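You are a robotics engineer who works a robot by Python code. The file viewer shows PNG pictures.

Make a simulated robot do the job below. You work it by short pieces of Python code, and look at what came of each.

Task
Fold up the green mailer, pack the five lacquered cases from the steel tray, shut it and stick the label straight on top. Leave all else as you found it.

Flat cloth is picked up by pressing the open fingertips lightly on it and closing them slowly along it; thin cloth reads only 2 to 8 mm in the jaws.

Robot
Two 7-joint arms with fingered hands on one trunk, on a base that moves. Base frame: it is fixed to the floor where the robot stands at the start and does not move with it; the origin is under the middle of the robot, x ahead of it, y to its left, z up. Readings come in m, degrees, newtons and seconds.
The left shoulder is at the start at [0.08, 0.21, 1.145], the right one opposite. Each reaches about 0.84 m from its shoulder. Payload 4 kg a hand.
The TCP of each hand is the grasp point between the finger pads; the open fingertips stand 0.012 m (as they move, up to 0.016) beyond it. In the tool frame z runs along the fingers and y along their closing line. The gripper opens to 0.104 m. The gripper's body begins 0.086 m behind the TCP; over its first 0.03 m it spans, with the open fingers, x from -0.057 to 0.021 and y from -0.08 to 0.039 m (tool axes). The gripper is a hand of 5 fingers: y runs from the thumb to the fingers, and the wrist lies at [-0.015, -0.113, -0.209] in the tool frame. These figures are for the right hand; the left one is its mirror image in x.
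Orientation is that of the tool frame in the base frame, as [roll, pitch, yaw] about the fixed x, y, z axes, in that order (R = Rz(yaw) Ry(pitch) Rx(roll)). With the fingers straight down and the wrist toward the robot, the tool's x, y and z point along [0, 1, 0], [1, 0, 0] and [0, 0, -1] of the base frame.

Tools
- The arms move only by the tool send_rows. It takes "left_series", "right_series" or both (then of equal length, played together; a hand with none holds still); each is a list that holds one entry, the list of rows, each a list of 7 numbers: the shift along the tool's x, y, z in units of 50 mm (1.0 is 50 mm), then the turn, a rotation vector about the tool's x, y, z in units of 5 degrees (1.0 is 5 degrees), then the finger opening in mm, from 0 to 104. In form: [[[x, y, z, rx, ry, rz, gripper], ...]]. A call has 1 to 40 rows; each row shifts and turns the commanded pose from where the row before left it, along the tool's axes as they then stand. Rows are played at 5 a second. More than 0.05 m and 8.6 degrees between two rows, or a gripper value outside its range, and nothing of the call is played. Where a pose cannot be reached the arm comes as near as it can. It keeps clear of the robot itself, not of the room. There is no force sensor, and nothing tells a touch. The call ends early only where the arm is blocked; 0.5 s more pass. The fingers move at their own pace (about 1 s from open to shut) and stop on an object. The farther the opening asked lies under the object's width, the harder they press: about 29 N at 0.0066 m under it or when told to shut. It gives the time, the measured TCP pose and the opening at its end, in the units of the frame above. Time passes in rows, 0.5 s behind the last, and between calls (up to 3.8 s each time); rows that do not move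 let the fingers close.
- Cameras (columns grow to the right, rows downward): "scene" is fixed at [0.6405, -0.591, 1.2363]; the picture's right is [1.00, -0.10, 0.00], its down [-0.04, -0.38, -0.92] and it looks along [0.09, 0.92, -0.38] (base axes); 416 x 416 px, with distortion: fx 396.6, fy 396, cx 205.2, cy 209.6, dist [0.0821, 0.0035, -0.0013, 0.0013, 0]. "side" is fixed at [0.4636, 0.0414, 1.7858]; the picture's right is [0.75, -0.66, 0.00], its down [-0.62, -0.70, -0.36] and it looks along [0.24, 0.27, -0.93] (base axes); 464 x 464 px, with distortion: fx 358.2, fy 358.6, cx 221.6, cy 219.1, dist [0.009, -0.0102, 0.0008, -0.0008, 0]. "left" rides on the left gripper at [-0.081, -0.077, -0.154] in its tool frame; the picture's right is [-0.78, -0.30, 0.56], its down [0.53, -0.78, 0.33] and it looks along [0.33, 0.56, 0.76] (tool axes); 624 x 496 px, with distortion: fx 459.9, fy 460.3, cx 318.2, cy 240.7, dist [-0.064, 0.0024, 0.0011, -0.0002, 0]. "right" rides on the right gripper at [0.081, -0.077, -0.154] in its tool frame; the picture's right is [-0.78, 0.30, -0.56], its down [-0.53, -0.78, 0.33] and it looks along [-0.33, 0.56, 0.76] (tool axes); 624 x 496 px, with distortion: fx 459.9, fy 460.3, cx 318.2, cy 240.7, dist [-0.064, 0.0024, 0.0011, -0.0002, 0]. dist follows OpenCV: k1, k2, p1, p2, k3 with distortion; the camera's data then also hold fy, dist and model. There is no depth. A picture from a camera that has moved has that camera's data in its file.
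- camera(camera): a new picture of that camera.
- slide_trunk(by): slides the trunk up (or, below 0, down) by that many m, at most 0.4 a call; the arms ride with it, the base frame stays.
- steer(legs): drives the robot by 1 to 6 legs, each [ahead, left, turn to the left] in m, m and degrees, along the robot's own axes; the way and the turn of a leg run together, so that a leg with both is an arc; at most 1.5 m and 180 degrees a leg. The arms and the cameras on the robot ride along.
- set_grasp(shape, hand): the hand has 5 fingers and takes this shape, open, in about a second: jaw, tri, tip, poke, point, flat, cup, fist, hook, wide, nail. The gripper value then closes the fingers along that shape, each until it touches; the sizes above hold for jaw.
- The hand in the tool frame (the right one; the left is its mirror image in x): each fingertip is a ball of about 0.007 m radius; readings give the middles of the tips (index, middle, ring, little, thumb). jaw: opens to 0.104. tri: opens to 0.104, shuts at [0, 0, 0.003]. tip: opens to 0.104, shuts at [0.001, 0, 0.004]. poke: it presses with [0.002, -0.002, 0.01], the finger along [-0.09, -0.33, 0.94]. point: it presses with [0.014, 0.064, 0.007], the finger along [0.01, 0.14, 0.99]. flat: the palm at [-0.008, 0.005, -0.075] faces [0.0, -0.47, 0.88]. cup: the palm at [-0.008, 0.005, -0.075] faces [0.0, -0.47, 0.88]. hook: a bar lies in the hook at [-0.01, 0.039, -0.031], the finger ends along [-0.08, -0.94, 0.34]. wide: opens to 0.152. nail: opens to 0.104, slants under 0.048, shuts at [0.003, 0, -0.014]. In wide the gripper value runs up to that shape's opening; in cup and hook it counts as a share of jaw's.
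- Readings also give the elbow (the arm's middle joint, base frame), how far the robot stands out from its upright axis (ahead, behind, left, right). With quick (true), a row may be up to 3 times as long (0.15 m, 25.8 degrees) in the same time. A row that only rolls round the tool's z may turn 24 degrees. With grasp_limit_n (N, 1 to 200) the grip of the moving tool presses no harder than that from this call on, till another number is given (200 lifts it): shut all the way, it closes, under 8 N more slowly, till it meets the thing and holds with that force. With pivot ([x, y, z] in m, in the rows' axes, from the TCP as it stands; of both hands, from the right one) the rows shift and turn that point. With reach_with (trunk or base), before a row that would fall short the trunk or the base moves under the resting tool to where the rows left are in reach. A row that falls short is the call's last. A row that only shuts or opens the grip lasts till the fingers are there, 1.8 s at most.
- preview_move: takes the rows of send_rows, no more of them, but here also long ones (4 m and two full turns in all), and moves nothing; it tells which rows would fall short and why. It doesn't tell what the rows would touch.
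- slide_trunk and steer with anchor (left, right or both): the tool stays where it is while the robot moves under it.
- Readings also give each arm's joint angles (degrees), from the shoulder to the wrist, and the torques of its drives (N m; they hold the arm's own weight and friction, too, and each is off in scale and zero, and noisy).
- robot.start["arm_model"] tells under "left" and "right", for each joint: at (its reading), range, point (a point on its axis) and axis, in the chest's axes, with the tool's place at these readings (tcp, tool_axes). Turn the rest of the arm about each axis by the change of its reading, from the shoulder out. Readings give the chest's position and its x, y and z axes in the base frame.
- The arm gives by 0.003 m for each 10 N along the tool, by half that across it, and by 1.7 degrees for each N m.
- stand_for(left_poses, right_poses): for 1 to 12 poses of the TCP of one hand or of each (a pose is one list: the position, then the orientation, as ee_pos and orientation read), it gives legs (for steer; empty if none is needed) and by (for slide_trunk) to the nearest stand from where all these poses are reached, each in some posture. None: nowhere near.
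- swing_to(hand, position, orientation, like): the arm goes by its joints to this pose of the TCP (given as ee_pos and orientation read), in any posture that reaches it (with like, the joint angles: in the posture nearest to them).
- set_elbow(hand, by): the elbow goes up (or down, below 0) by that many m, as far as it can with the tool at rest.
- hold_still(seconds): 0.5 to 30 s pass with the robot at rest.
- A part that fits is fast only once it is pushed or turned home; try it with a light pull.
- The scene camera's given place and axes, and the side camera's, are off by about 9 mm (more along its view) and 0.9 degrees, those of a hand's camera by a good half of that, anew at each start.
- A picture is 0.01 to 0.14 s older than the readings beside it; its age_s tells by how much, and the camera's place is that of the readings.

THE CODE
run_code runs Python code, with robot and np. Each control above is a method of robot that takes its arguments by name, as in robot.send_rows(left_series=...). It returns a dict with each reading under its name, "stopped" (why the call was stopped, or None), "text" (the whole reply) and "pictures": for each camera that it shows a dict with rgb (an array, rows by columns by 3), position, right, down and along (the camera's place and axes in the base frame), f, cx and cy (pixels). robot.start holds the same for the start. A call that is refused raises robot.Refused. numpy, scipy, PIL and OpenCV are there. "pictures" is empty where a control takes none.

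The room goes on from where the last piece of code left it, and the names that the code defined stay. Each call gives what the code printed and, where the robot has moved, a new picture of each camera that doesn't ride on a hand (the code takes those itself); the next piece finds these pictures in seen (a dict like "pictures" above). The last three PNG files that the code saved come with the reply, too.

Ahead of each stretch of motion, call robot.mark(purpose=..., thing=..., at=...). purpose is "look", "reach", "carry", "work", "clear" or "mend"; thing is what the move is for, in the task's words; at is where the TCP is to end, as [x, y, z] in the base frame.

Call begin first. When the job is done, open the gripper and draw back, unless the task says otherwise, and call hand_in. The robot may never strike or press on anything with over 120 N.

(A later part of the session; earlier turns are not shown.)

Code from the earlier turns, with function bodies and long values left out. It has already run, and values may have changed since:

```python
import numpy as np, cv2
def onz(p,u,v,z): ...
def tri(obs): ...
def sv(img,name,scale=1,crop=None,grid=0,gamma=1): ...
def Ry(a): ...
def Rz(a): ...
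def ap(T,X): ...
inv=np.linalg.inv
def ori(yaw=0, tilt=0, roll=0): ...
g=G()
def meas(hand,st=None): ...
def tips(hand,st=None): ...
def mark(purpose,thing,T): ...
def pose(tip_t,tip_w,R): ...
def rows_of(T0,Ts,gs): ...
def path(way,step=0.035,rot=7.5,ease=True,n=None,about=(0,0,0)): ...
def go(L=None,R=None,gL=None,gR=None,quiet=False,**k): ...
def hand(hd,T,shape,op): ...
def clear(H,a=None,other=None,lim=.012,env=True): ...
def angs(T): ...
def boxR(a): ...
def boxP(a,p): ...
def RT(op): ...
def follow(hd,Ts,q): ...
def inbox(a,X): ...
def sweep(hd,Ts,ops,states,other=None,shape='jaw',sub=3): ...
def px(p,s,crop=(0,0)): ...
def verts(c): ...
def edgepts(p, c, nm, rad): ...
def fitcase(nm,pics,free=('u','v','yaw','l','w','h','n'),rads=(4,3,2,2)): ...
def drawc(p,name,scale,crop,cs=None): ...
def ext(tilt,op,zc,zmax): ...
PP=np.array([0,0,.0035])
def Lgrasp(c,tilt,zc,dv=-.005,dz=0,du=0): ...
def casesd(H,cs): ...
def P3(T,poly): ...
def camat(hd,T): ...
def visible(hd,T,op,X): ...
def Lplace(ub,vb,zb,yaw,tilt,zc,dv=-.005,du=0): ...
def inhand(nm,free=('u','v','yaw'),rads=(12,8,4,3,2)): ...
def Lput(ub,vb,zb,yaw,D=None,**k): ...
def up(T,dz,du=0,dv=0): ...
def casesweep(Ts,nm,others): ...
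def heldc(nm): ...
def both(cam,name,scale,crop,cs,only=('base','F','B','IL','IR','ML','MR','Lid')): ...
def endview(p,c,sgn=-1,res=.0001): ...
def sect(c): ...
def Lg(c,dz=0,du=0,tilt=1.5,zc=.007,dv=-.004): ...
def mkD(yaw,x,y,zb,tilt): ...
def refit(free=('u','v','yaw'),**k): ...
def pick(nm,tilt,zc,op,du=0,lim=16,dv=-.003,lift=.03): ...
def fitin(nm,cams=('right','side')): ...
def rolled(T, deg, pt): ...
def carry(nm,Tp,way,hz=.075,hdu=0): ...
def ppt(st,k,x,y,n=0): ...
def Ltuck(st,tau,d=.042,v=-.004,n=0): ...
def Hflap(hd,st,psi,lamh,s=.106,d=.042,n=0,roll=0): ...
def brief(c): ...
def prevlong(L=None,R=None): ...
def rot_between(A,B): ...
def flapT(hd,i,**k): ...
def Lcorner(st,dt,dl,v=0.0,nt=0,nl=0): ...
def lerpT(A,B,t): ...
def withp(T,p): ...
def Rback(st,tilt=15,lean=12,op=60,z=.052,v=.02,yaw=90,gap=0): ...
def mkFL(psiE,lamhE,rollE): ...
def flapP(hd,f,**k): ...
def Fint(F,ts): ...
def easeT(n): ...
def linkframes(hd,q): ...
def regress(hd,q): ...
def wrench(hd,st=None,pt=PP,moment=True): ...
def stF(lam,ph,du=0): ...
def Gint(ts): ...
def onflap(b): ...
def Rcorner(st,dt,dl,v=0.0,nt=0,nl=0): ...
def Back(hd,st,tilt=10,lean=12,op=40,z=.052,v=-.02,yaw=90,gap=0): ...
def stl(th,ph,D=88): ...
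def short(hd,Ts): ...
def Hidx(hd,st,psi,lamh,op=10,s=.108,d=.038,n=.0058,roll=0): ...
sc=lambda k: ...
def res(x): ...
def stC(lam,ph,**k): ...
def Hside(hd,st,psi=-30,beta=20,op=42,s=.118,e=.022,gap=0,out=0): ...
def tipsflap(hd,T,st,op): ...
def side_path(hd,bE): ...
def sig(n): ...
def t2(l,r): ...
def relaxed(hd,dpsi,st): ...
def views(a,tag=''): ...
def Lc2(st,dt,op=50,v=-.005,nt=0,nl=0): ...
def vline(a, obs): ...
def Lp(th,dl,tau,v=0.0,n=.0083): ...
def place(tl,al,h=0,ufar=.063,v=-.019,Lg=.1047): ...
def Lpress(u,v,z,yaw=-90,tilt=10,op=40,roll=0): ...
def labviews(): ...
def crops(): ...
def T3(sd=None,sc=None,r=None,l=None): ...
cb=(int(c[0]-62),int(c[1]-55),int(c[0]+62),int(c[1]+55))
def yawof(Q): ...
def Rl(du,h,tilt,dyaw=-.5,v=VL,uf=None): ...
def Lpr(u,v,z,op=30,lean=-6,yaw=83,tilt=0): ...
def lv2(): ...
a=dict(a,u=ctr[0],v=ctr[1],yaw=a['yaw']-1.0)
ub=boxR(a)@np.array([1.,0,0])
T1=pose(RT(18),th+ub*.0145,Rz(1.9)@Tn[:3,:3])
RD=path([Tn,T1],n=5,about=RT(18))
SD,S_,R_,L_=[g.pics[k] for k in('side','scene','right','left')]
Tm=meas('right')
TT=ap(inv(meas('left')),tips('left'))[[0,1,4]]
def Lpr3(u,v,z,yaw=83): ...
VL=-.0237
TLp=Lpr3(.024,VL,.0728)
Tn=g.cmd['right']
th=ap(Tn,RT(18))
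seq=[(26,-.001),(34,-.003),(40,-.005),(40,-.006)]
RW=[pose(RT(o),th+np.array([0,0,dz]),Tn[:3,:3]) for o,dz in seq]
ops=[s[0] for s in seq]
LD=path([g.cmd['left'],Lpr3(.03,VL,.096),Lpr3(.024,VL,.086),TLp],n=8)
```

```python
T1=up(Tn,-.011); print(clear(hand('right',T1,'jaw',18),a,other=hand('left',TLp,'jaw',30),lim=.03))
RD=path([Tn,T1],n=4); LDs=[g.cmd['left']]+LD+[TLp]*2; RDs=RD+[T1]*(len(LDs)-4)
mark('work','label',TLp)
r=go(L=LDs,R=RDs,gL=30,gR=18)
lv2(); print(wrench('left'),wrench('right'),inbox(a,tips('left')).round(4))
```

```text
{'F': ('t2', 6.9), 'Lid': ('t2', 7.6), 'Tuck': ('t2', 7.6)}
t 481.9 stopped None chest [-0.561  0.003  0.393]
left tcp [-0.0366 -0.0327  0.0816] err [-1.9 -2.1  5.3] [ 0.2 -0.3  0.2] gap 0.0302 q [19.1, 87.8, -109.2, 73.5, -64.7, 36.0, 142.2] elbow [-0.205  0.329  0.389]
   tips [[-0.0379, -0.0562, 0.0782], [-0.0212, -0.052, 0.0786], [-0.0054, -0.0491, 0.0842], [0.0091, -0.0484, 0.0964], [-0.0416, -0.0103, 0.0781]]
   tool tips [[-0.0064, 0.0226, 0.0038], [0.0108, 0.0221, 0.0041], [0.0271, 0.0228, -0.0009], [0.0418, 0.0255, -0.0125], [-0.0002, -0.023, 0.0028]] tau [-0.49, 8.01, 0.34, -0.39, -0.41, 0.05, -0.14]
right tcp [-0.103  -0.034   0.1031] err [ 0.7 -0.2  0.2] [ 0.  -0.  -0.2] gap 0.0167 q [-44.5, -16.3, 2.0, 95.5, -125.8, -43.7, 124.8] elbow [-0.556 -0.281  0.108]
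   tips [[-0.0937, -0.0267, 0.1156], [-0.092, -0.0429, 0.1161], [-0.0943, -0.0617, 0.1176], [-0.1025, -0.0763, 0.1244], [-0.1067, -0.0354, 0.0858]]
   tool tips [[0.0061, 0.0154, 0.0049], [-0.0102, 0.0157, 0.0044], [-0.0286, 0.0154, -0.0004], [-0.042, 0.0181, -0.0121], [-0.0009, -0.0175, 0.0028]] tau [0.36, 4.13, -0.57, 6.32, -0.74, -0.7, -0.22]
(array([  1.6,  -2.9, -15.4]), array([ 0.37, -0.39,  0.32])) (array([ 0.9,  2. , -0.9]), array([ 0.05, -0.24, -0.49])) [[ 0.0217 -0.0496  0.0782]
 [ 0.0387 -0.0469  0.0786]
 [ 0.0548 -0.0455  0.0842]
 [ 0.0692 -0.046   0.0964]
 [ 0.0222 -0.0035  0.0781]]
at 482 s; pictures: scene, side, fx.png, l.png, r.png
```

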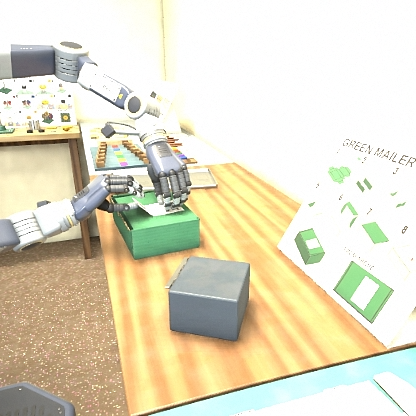

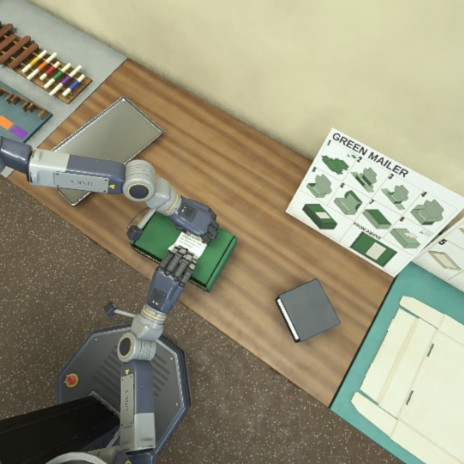

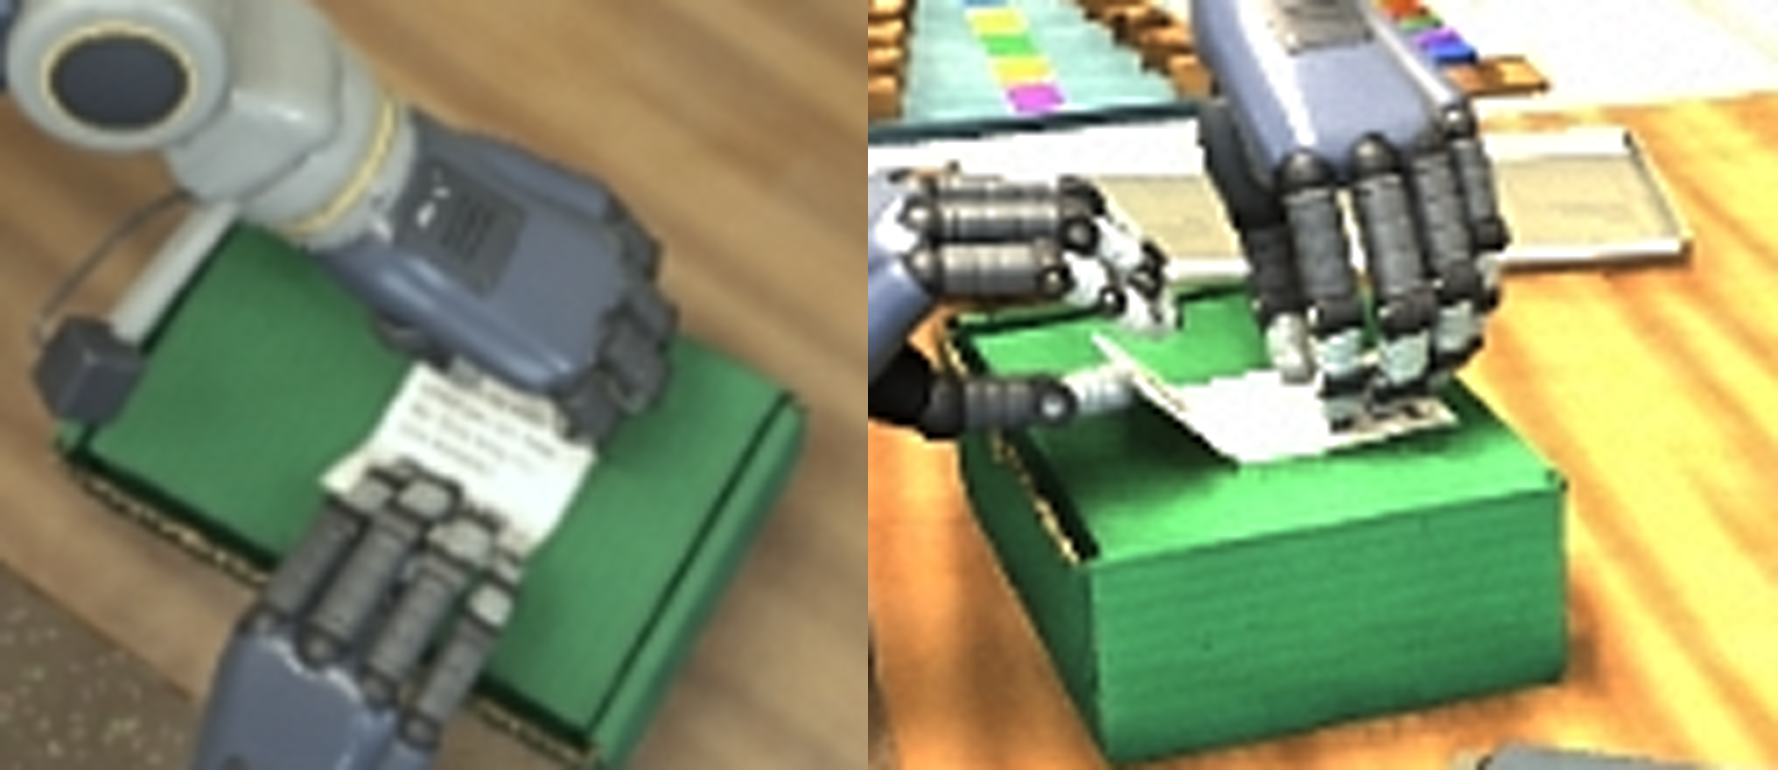

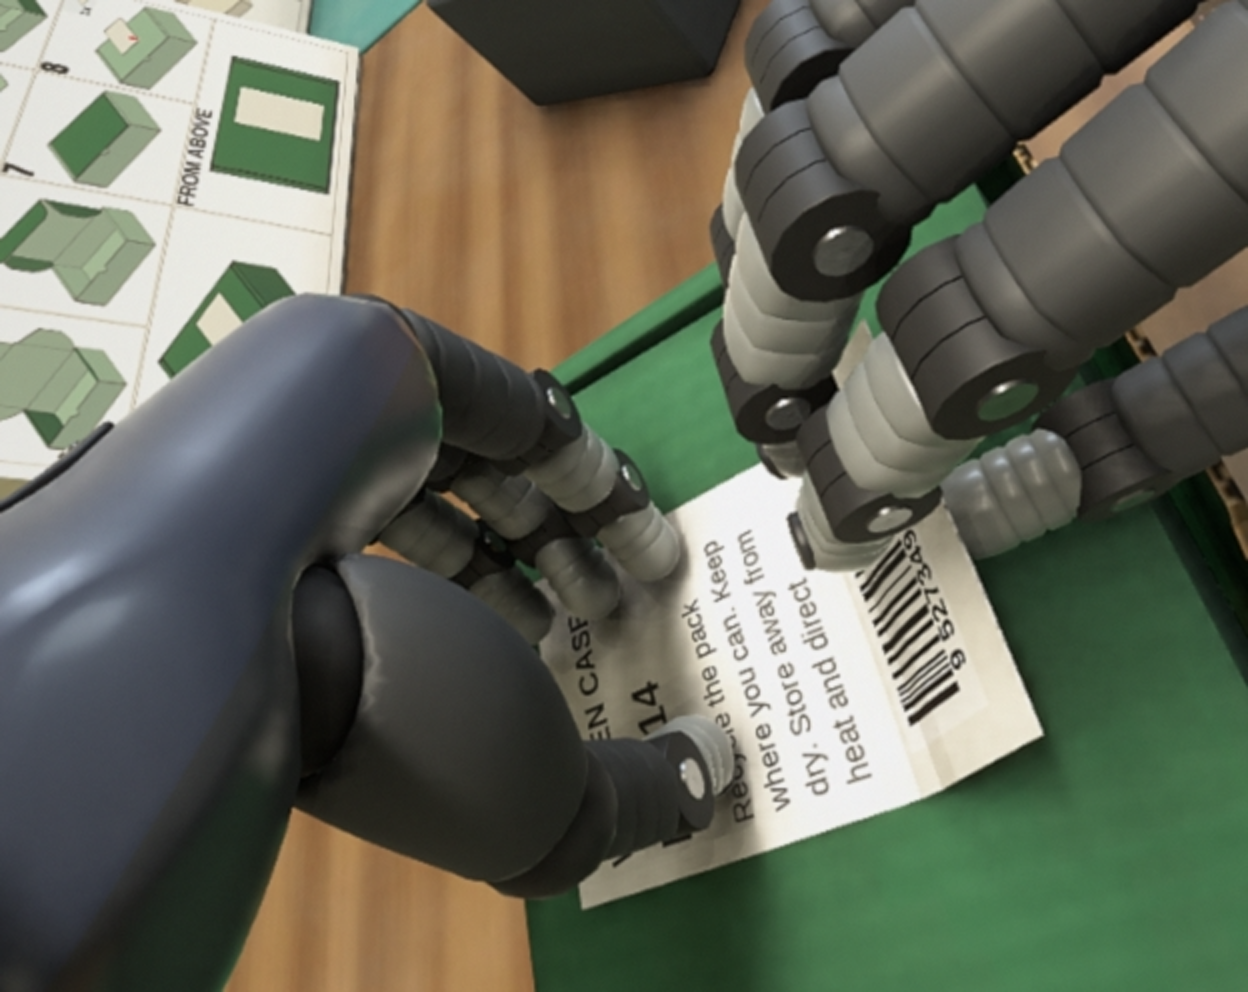

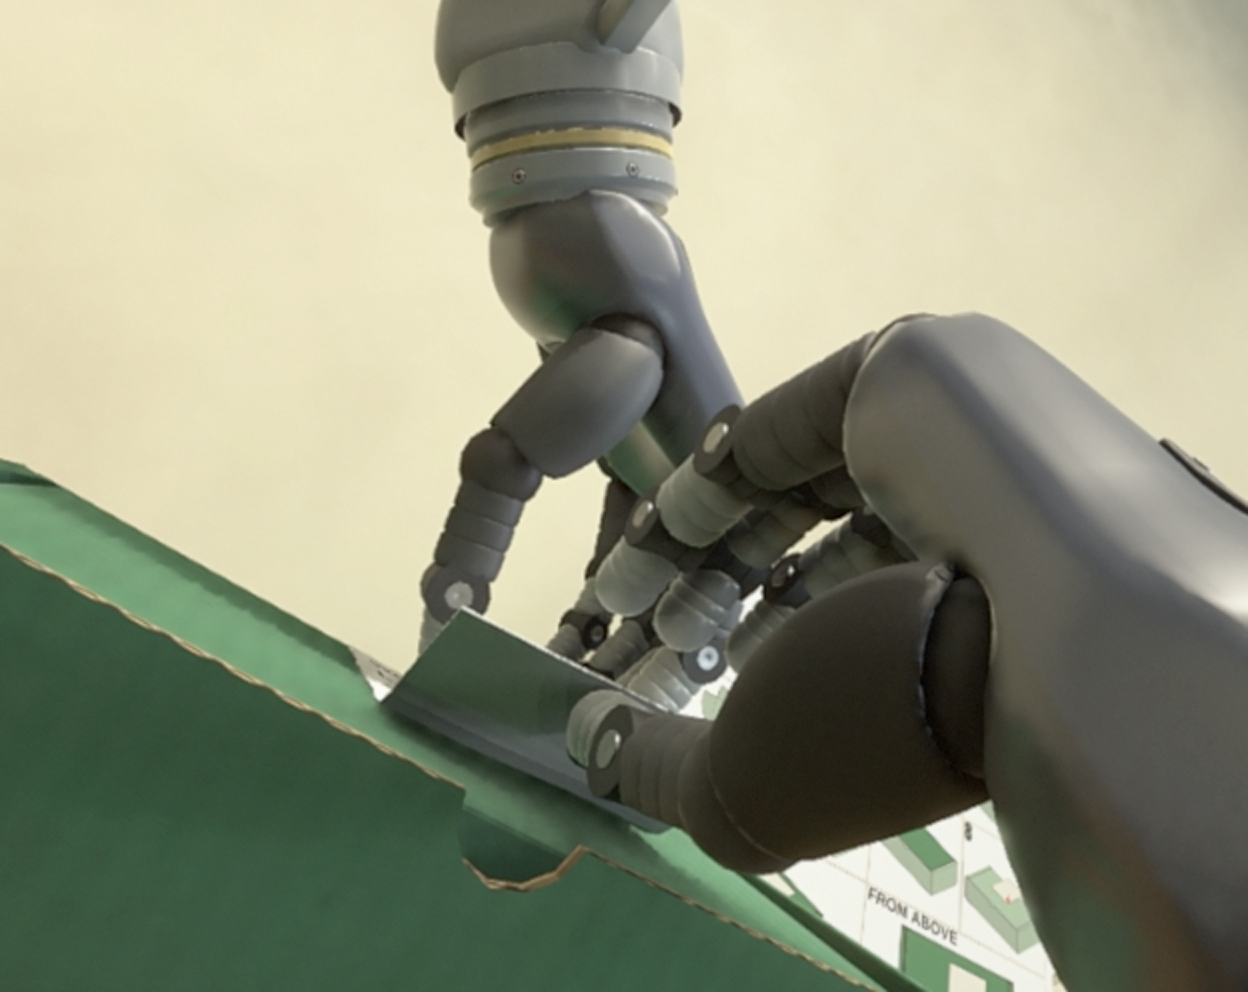

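```python
Tn=g.cmd['right']; th=ap(Tn,RT(18)); Rn=Tn[:3,:3]
seq=[(24,0,0),(30,0,0),(36,0,0),(36,-.002,0),(36,-.004,-.0005),(36,-.006,-.001),(36,-.008,-.001),(36,-.010,-.001)]
RW=[pose(RT(o),th+ub*du+np.array([0,0,dz]),Rn) for o,du,dz in seq]; ops=[s[0] for s in seq]
print([clear(hand('right',T,'jaw',o),a,other=hand('left',TLp,'jaw',30),lim=.02) for T,o in zip(RW,ops)][2::5])
mark('clear','label',RW[-1])
r=go(R=RW,gR=ops,grasp_limit_n=200)
lv2(); print(wrench('left'),wrench('right'),inbox(a,tips('right')).round(4))
```

```text
[{'F': ('t2', 10.4), 'Lid': ('t2', 10.3), 'Tuck': ('t2', 10.3), 'other': ('i3', 't0', 28.6)}, {'F': ('t2', 6.8), 'Lid': ('t3', 10.6), 'Tuck': ('t3', 10.6)}]
t 483.9 stopped None chest [-0.56   0.003  0.393]
right tcp [-0.1084 -0.0352  0.1092] err [ 2.1 -0.9 -1. ] [-0.   0.1 -0.1] gap 0.0343 q [-44.4, -17.4, 1.0, 97.6, -124.5, -43.9, 123.0] elbow [-0.561 -0.284  0.115]
   tips [[-0.0962, -0.028, 0.1315], [-0.0939, -0.0441, 0.1308], [-0.0955, -0.0624, 0.1328], [-0.1045, -0.077, 0.1388], [-0.1153, -0.0362, 0.0836]]
   tool tips [[0.0057, 0.0255, 0.0038], [-0.0106, 0.025, 0.0044], [-0.0285, 0.0254, 0.0001], [-0.0419, 0.027, -0.0121], [-0.0001, -0.0264, 0.0029]] tau [0.32, 3.23, -0.4, 6.52, -0.82, -0.69, -0.21]
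(array([  0.2,  -1.9, -14.4]), array([-0.01, -0.8 ,  0.57])) (array([-0.7,  0.3, -0.4]), array([-0.01, -0.15, -0.1 ])) [[-0.0338 -0.0163  0.1315]
 [-0.0329 -0.0325  0.1308]
 [-0.0362 -0.0506  0.1328]
 [-0.0465 -0.0643  0.1388]
 [-0.0536 -0.0227  0.0836]]
at 484 s; pictures: scene, side, fx.png, l.png, r.png
```

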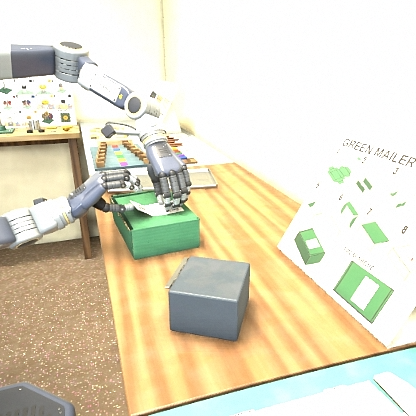

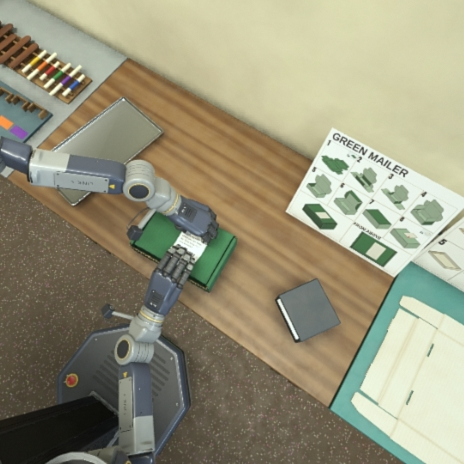

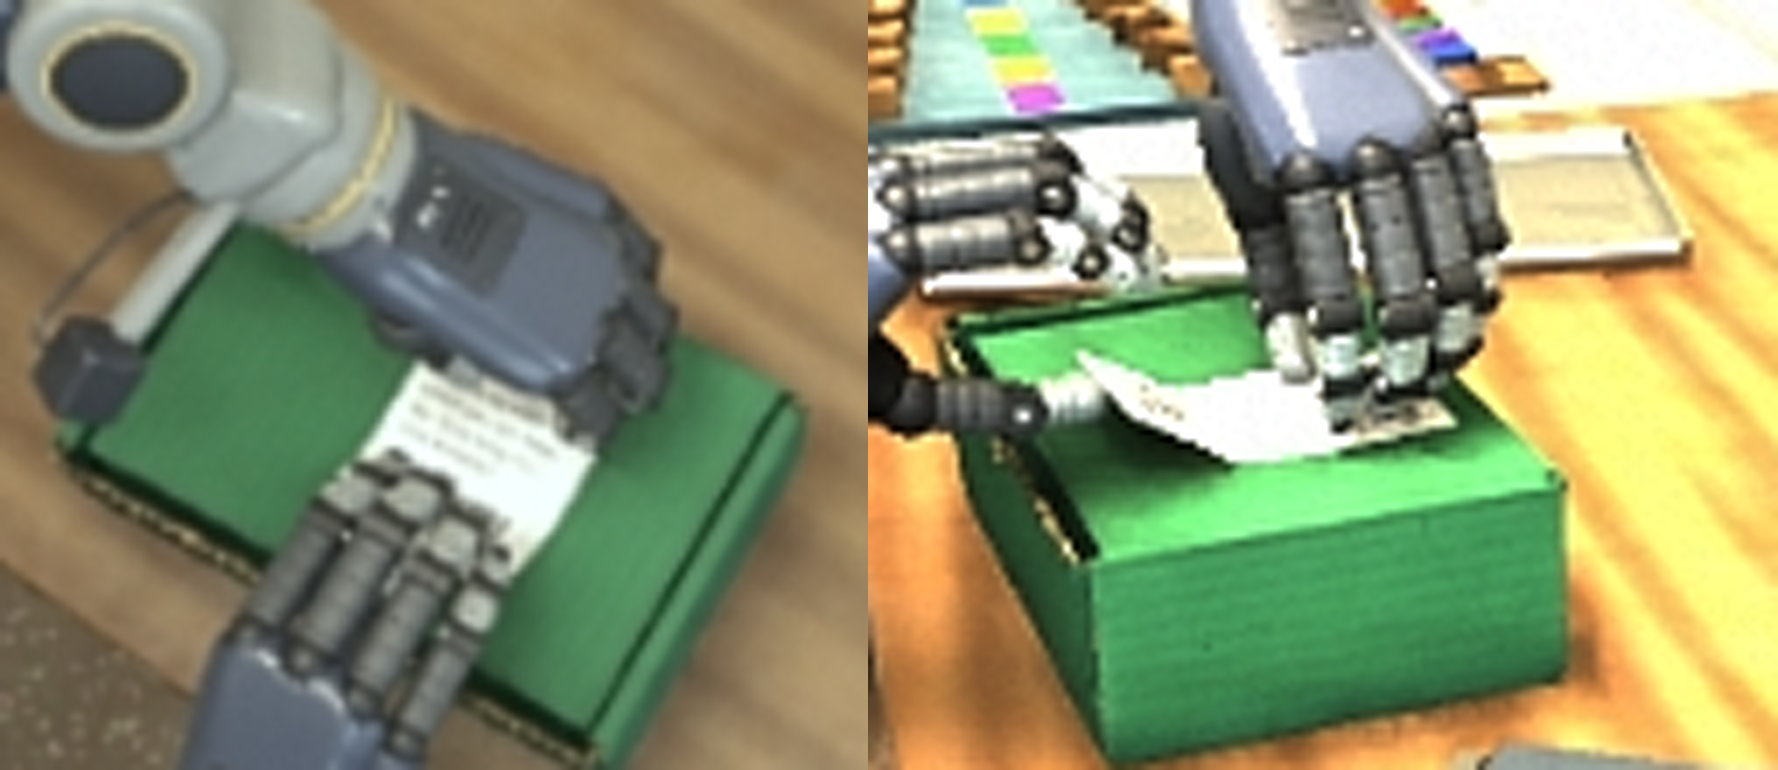

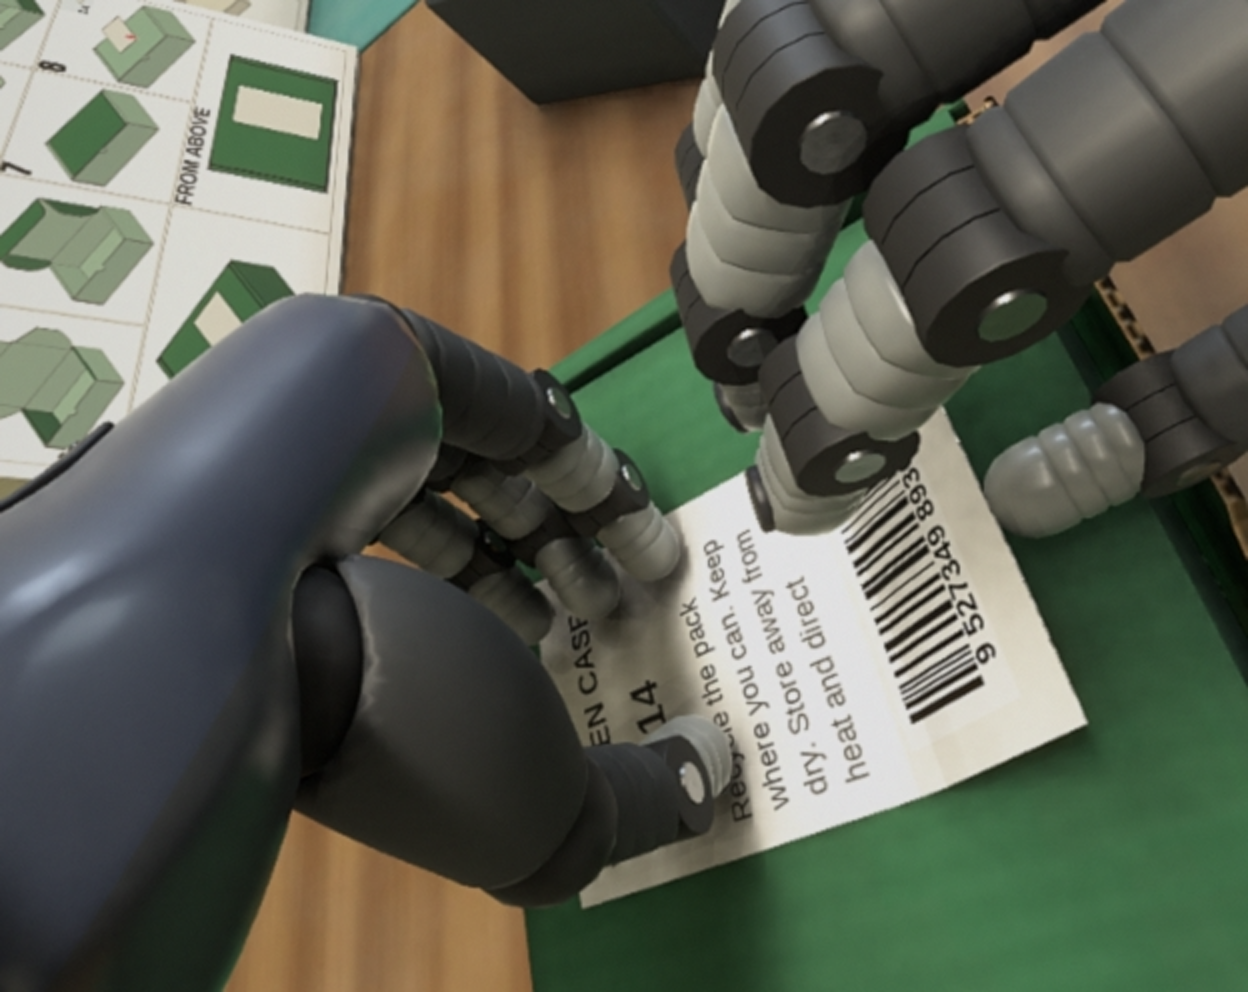

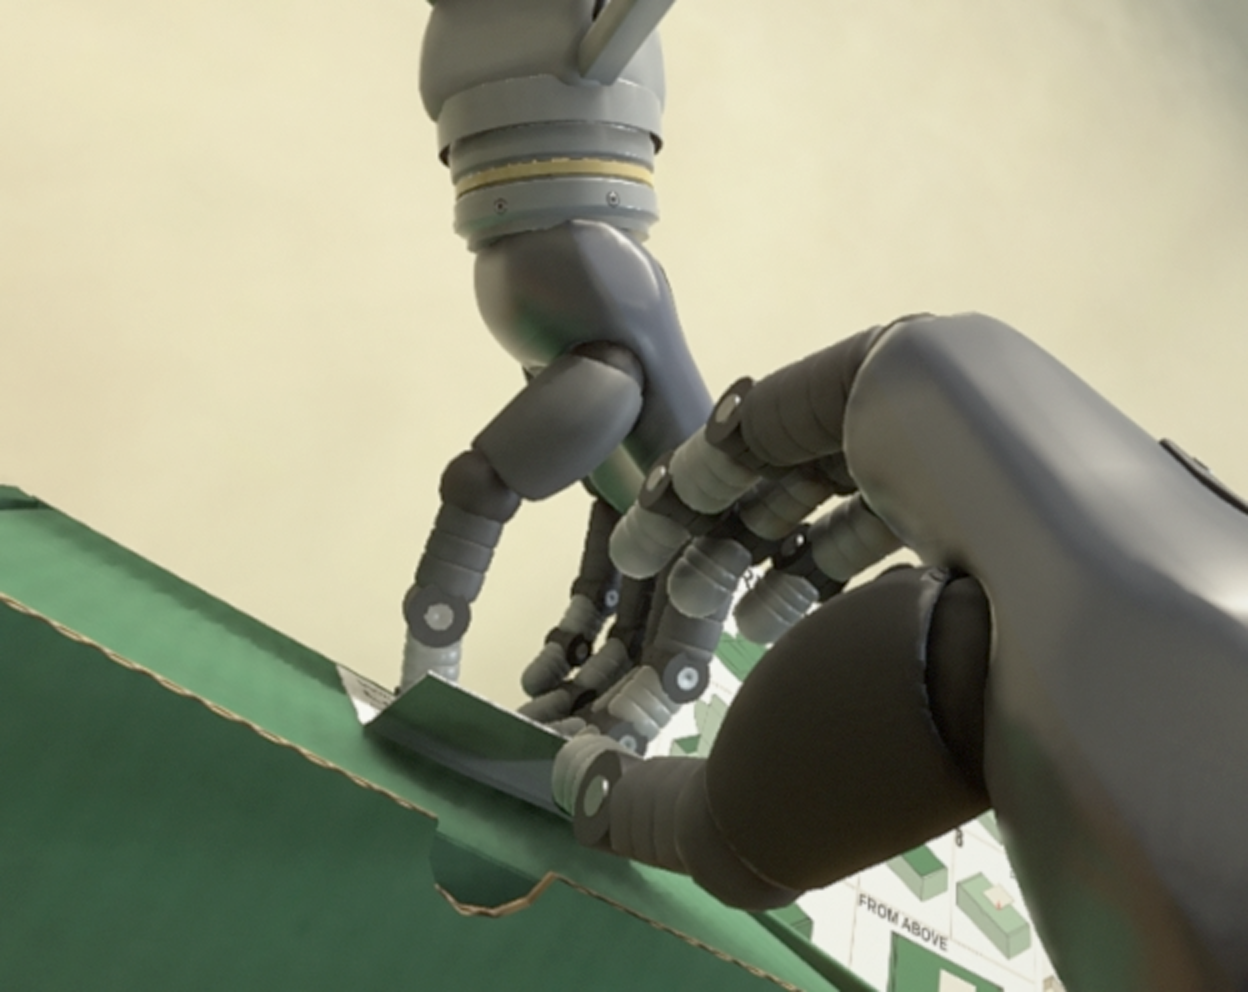

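```python
Tn=g.cmd['right']
T1=withp(Tn,Tn[:3,3]-ub*.010); T2=withp(Tn,Tn[:3,3]-ub*.035+np.array([0,0,.005]))
RW=path([Tn,T1,T2],n=7); sweep('right',RW,36,a,other=hand('left',TLp,'jaw',30)); print(short('right',RW))
mark('clear','label',T2)
r=go(R=RW,gR=36)
lv2(); print(wrench('left'),wrench('right'))
```

```text
{'F': ('t2', 6.4, 0)}
ok
t 485.8 stopped None chest [-0.559  0.003  0.393]
right tcp [-0.1434 -0.0366  0.1159] err [1.9 0.9 0.7] [ 0.1  0.  -0.2] gap 0.0343 q [-45.1, -22.9, -3.3, 101.9, -123.5, -48.7, 120.5] elbow [-0.576 -0.302  0.125]
   tips [[-0.1313, -0.0294, 0.1382], [-0.1289, -0.0455, 0.1375], [-0.1306, -0.0638, 0.1394], [-0.1396, -0.0784, 0.1454], [-0.1503, -0.0375, 0.0903]]
   tool tips [[0.0057, 0.0255, 0.0038], [-0.0106, 0.025, 0.0044], [-0.0285, 0.0254, 0.0001], [-0.0419, 0.027, -0.0121], [-0.0001, -0.0264, 0.0029]] tau [0.22, 1.83, -0.62, 6.13, -0.97, -0.63, -0.12]
(array([ -0.4,   0.6, -10. ]), array([ 0.59, -0.49,  0.44])) (array([-1.5,  0.1, -1.5]), array([ 0.07, -0.49,  0.02]))
at 486 s; pictures: scene, side, fx.png, l.png, r.png
```

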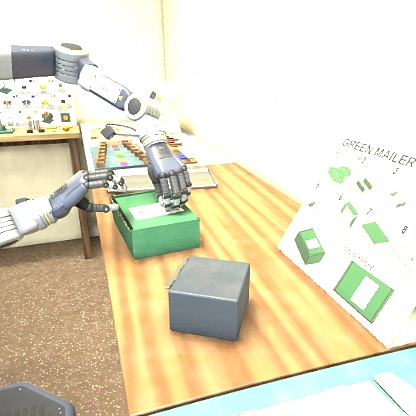

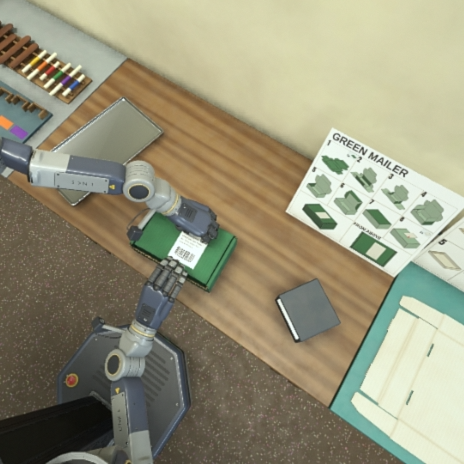

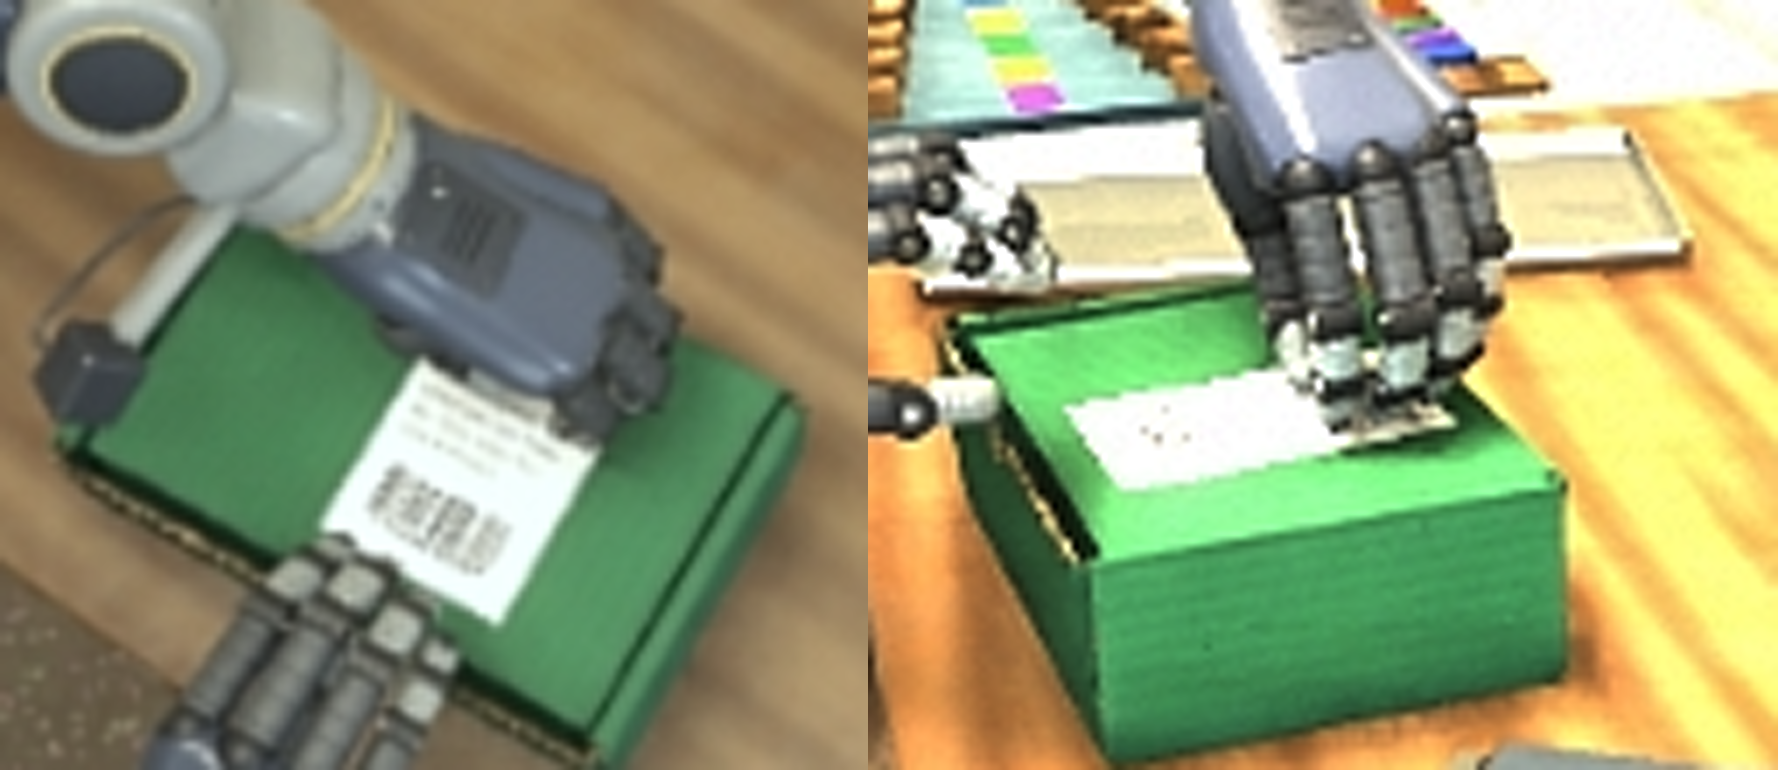

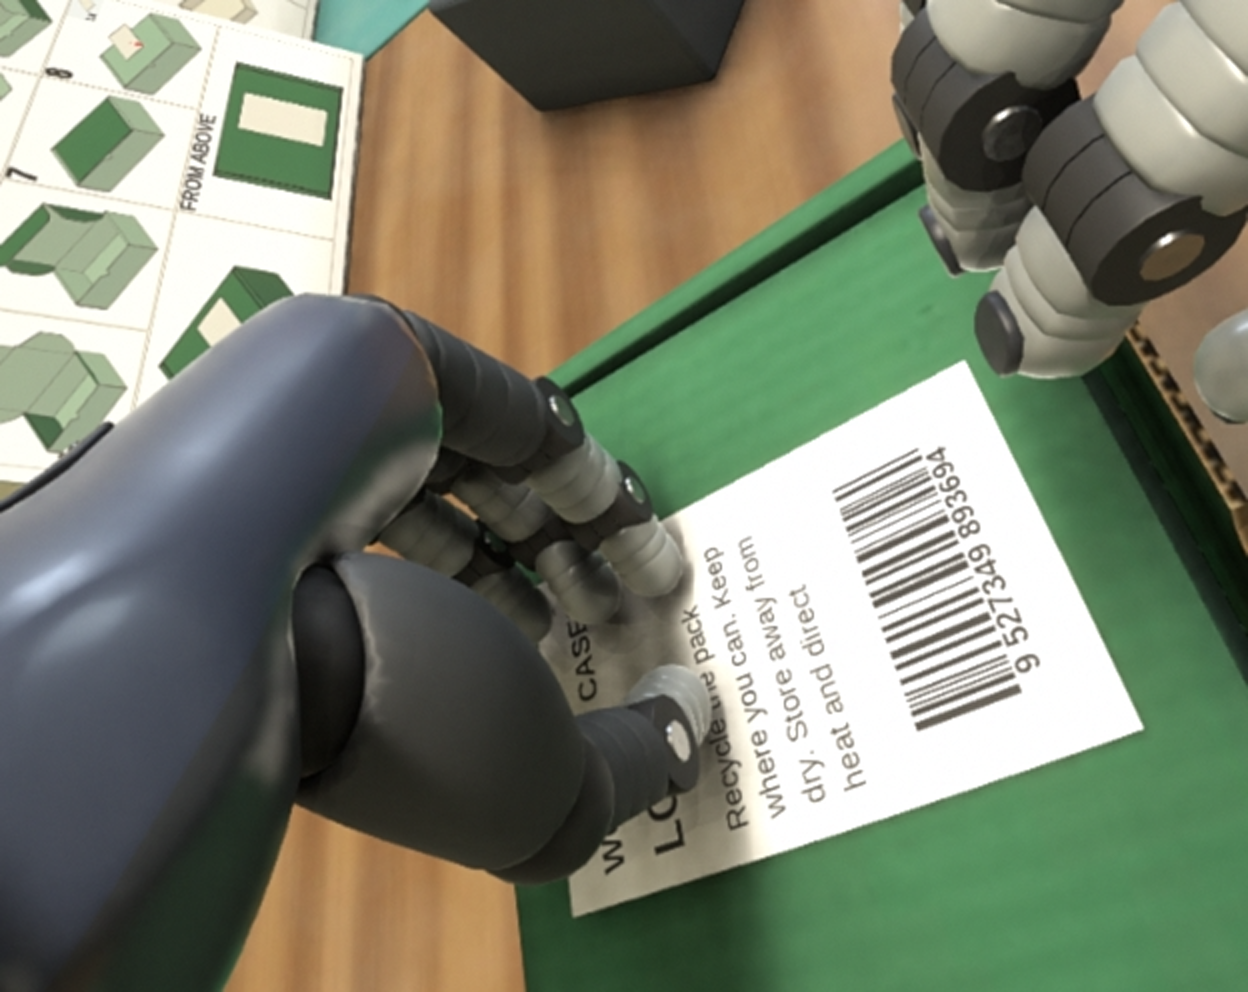

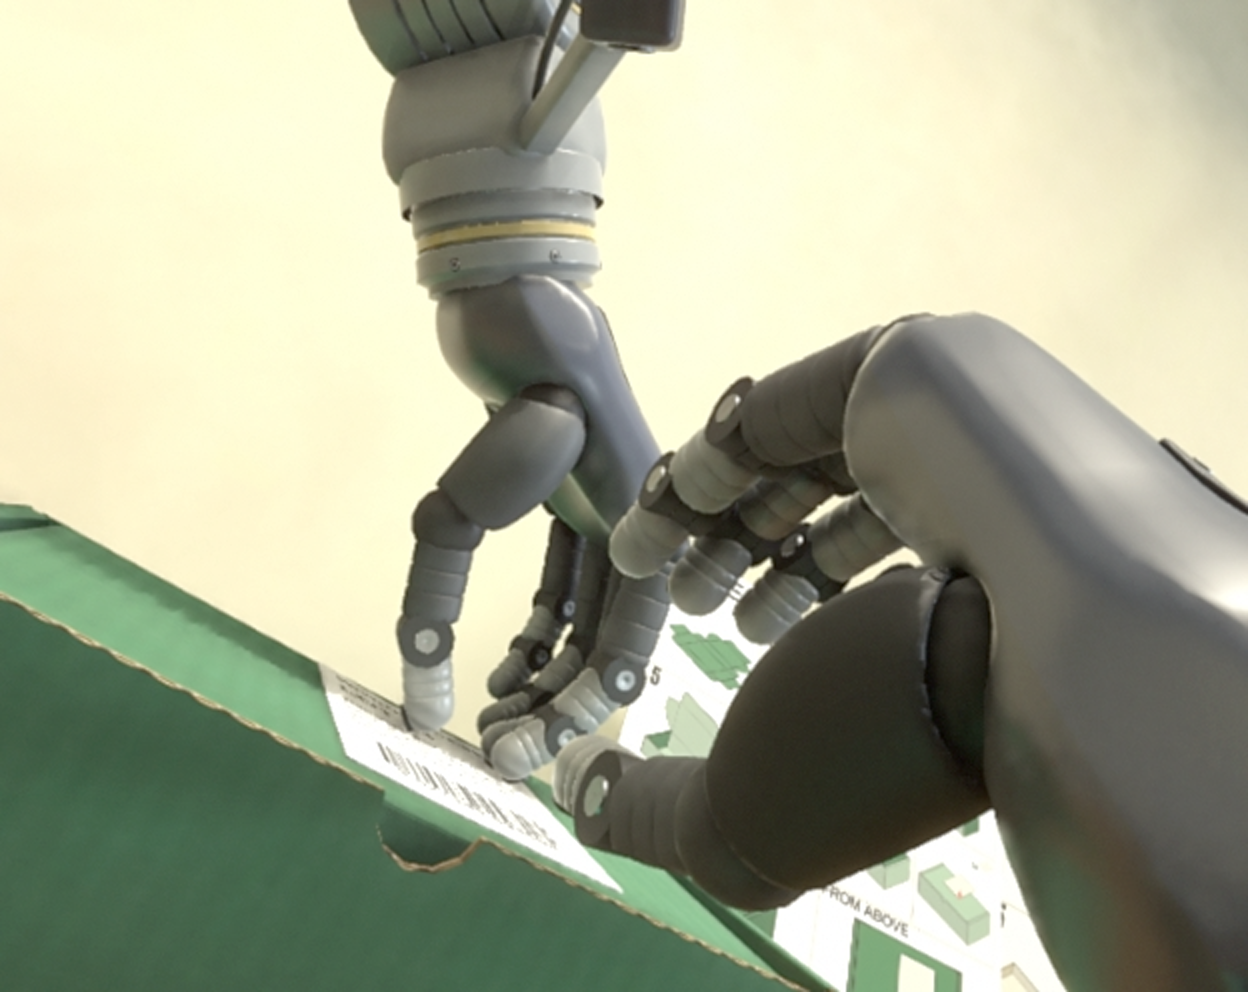

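```python
print(g.st['left_finger_gap'],g.st['left_fingertips']); print(inbox(a,tips('left')).round(4))
L_=g.pics['left']; SD=g.pics['side']
print('L cam',[inbox(a,onz(L_,*px(q,2),z)).round(4) for q,z in[((573,917),.0702),((1143,729),.0672),((965,359),.0672)]])
TP3=Lpr3(-.039,VL,.0724)
Tl=g.cmd['left']
LD=path([Tl,Lpr3(.022,VL,.083),Lpr3(-.008,VL,.090),Lpr3(-.039,VL,.083),TP3],n=10)
print([inbox(a,ap(T,(TT[0]+TT[2])/2))[[0,2]].round(4).tolist() for T in LD])
Tn=g.cmd['right']; TRr=pose(PP,[-.235,-.17,.19],ori(0,55))
RW=path([Tn,withp(lerpT(Tn,TRr,.4),[-.185,-.085,.145]),TRr],n=10); ops=list(np.linspace(36,70,10))
sweep('right',RW,ops,a,other=hand('left',LD[3],'jaw',30))
print([clear(hand('right',R1,'jaw',o),a,other=hand('left',L1,'jaw',30),lim=.03) for R1,L1,o in zip(RW,LD,ops)])
r=robot.preview_move(left_series=[rows_of(g.cmd['left'],LD,[30]*10)],right_series=[rows_of(g.cmd['right'],RW,ops)]); print(r['text'][:200])
print(follow('right',RW,g.st['right_joint angles']),follow('left',LD,g.st['left_joint angles']))
```

```text
0.0279 [[-0.0059, 0.0181, 0.0034], [0.0112, 0.0212, 0.0021], [0.0271, 0.0228, -0.0009], [0.0418, 0.0255, -0.0125], [-0.0008, -0.0127, 0.0011]]
[[ 0.0237 -0.0464  0.0776]
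 [ 0.041  -0.0473  0.0797]
 [ 0.0568 -0.0468  0.0834]
 [ 0.0712 -0.0472  0.0957]
 [ 0.0249 -0.0151  0.0788]]
L cam [array([0.068 , 0.0149, 0.0702]), array([-0.05  ,  0.0143,  0.0672]), array([-0.0497, -0.0634,  0.0672])]
[[0.0236, 0.0776], [0.0214, 0.0837], [0.0138, 0.0871], [0.0022, 0.0893], [-0.0088, 0.09], [-0.021, 0.0891], [-0.0329, 0.0868], [-0.0389, 0.0834], [-0.039, 0.0773], [-0.039, 0.0724]]
{}
[{'F': ('t3', 21.8)}, {}, {}, {}, {}, {}, {}, {}, {}, {}]
every row is in reach
left fingertips at the last pose, as now bent (base frame): [[0.559, 0.271, 0.893], [0.575, 0.276, 0.893], [0.59, 0.281, 0.897], [0.604, 0.286, 0.91], [0.55, 0.301, 0.894]]
right
(array([ -51.01189119,  -61.88907403,   -3.34808294,  138.41009318,
       -105.23963201,  -54.87915707,  107.84507666]), np.float64(0.0), 4) (array([  19.94866345,   94.93092351, -119.24511208,   88.27488194,
        -67.35830453,   23.36489986,  154.42232844]), np.float64(0.0), 18)
at 486 s; pictures: scene, side
```

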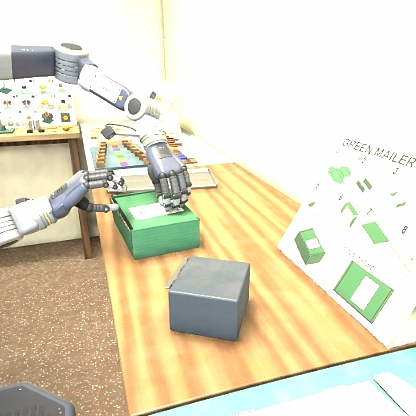

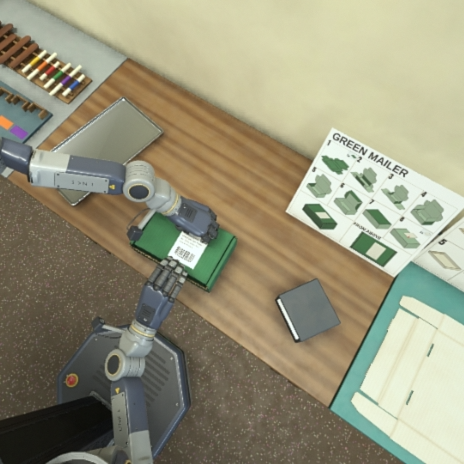

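```python
TT=np.array([[-.0057,.0259,.0037],[.0108,.0262,.0037],[0,-.0268,.0027]])
TH3=Lpr3(-.036,VL,.088)
LD=path([Tl,up(Tl,.011),Lpr3(-.006,VL,.090),TH3],n=9); opsL=[34,38]+[38]*7
TRr=pose(PP,[-.195,-.20,.19],ori(-10,55))
RW=path([Tn,withp(lerpT(Tn,TRr,.35),[-.175,-.085,.14]),TRr],n=9); ops=list(np.linspace(36,80,9))
print([clear(hand('right',R1,'jaw',o),a,other=hand('left',L1,'jaw',38),lim=.03) for R1,L1,o in zip(RW,LD,ops)])
print(follow('right',RW,g.st['right_joint angles']))
r=robot.preview_move(left_series=[rows_of(g.cmd['left'],LD,opsL)],right_series=[rows_of(g.cmd['right'],RW,ops)]); print(r['text'][:40])
if 'short' not in r['text']:
    mark('reach','front strip of the label',Lpr3(-.039,VL,.0724))
    r=go(L=LD,R=RW,gL=opsL,gR=ops)
    lv2()
```

```text
[{'F': ('t3', 22.7)}, {}, {}, {}, {}, {}, {}, {}, {}]
(array([-31.63250017, -49.67386062,  -1.6908237 , 136.78796328,
       -97.34304739, -42.88368954,  96.27971805]), np.float64(0.0), 10)
every row is in reach
left fingertips at
t 488.8 stopped None chest [-0.559  0.002  0.393]
left tcp [-0.0945 -0.0371  0.0904] err [ 0.4 -1.7 -0.9] [ 0.2 -0.1  0. ] gap 0.0383 q [20.8, 95.1, -115.8, 88.6, -70.1, 27.3, 157.0] elbow [-0.206  0.333  0.43 ]
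   tips [[-0.0952, -0.0643, 0.0868], [-0.0785, -0.0606, 0.087], [-0.0618, -0.0576, 0.092], [-0.0486, -0.0551, 0.1036], [-0.0993, -0.0104, 0.0868]]
   tool tips [[-0.0065, 0.0264, 0.0039], [0.0106, 0.0263, 0.0042], [0.0277, 0.0269, -0.0002], [0.0415, 0.0275, -0.0114], [0.0008, -0.0272, 0.0031]] tau [-0.17, 11.48, 5.21, -0.33, 0.14, -0.79, 0.0]
right tcp [-0.1967 -0.1997  0.1928] err [ 1.1 -0.2  0.8] [ 0.   0.  -0.1] gap 0.0816 q [-30.8, -49.6, -2.0, 136.8, -97.6, -42.4, 96.4] elbow [-0.691 -0.328  0.214]
   tips [[-0.1667, -0.1988, 0.2285], [-0.1694, -0.2156, 0.2287], [-0.1741, -0.2326, 0.2322], [-0.1887, -0.2438, 0.2403], [-0.2212, -0.1951, 0.1521]]
   tool tips [[0.0062, 0.0461, 0.0036], [-0.0108, 0.0464, 0.0037], [-0.0284, 0.0483, 0.0003], [-0.042, 0.0478, -0.0145], [0.0003, -0.0477, 0.0029]] tau [-0.38, -2.53, 0.08, 6.34, -1.05, -0.11, -0.16]
at 489 s; pictures: scene, side, fx.png, l.png, r.png
```

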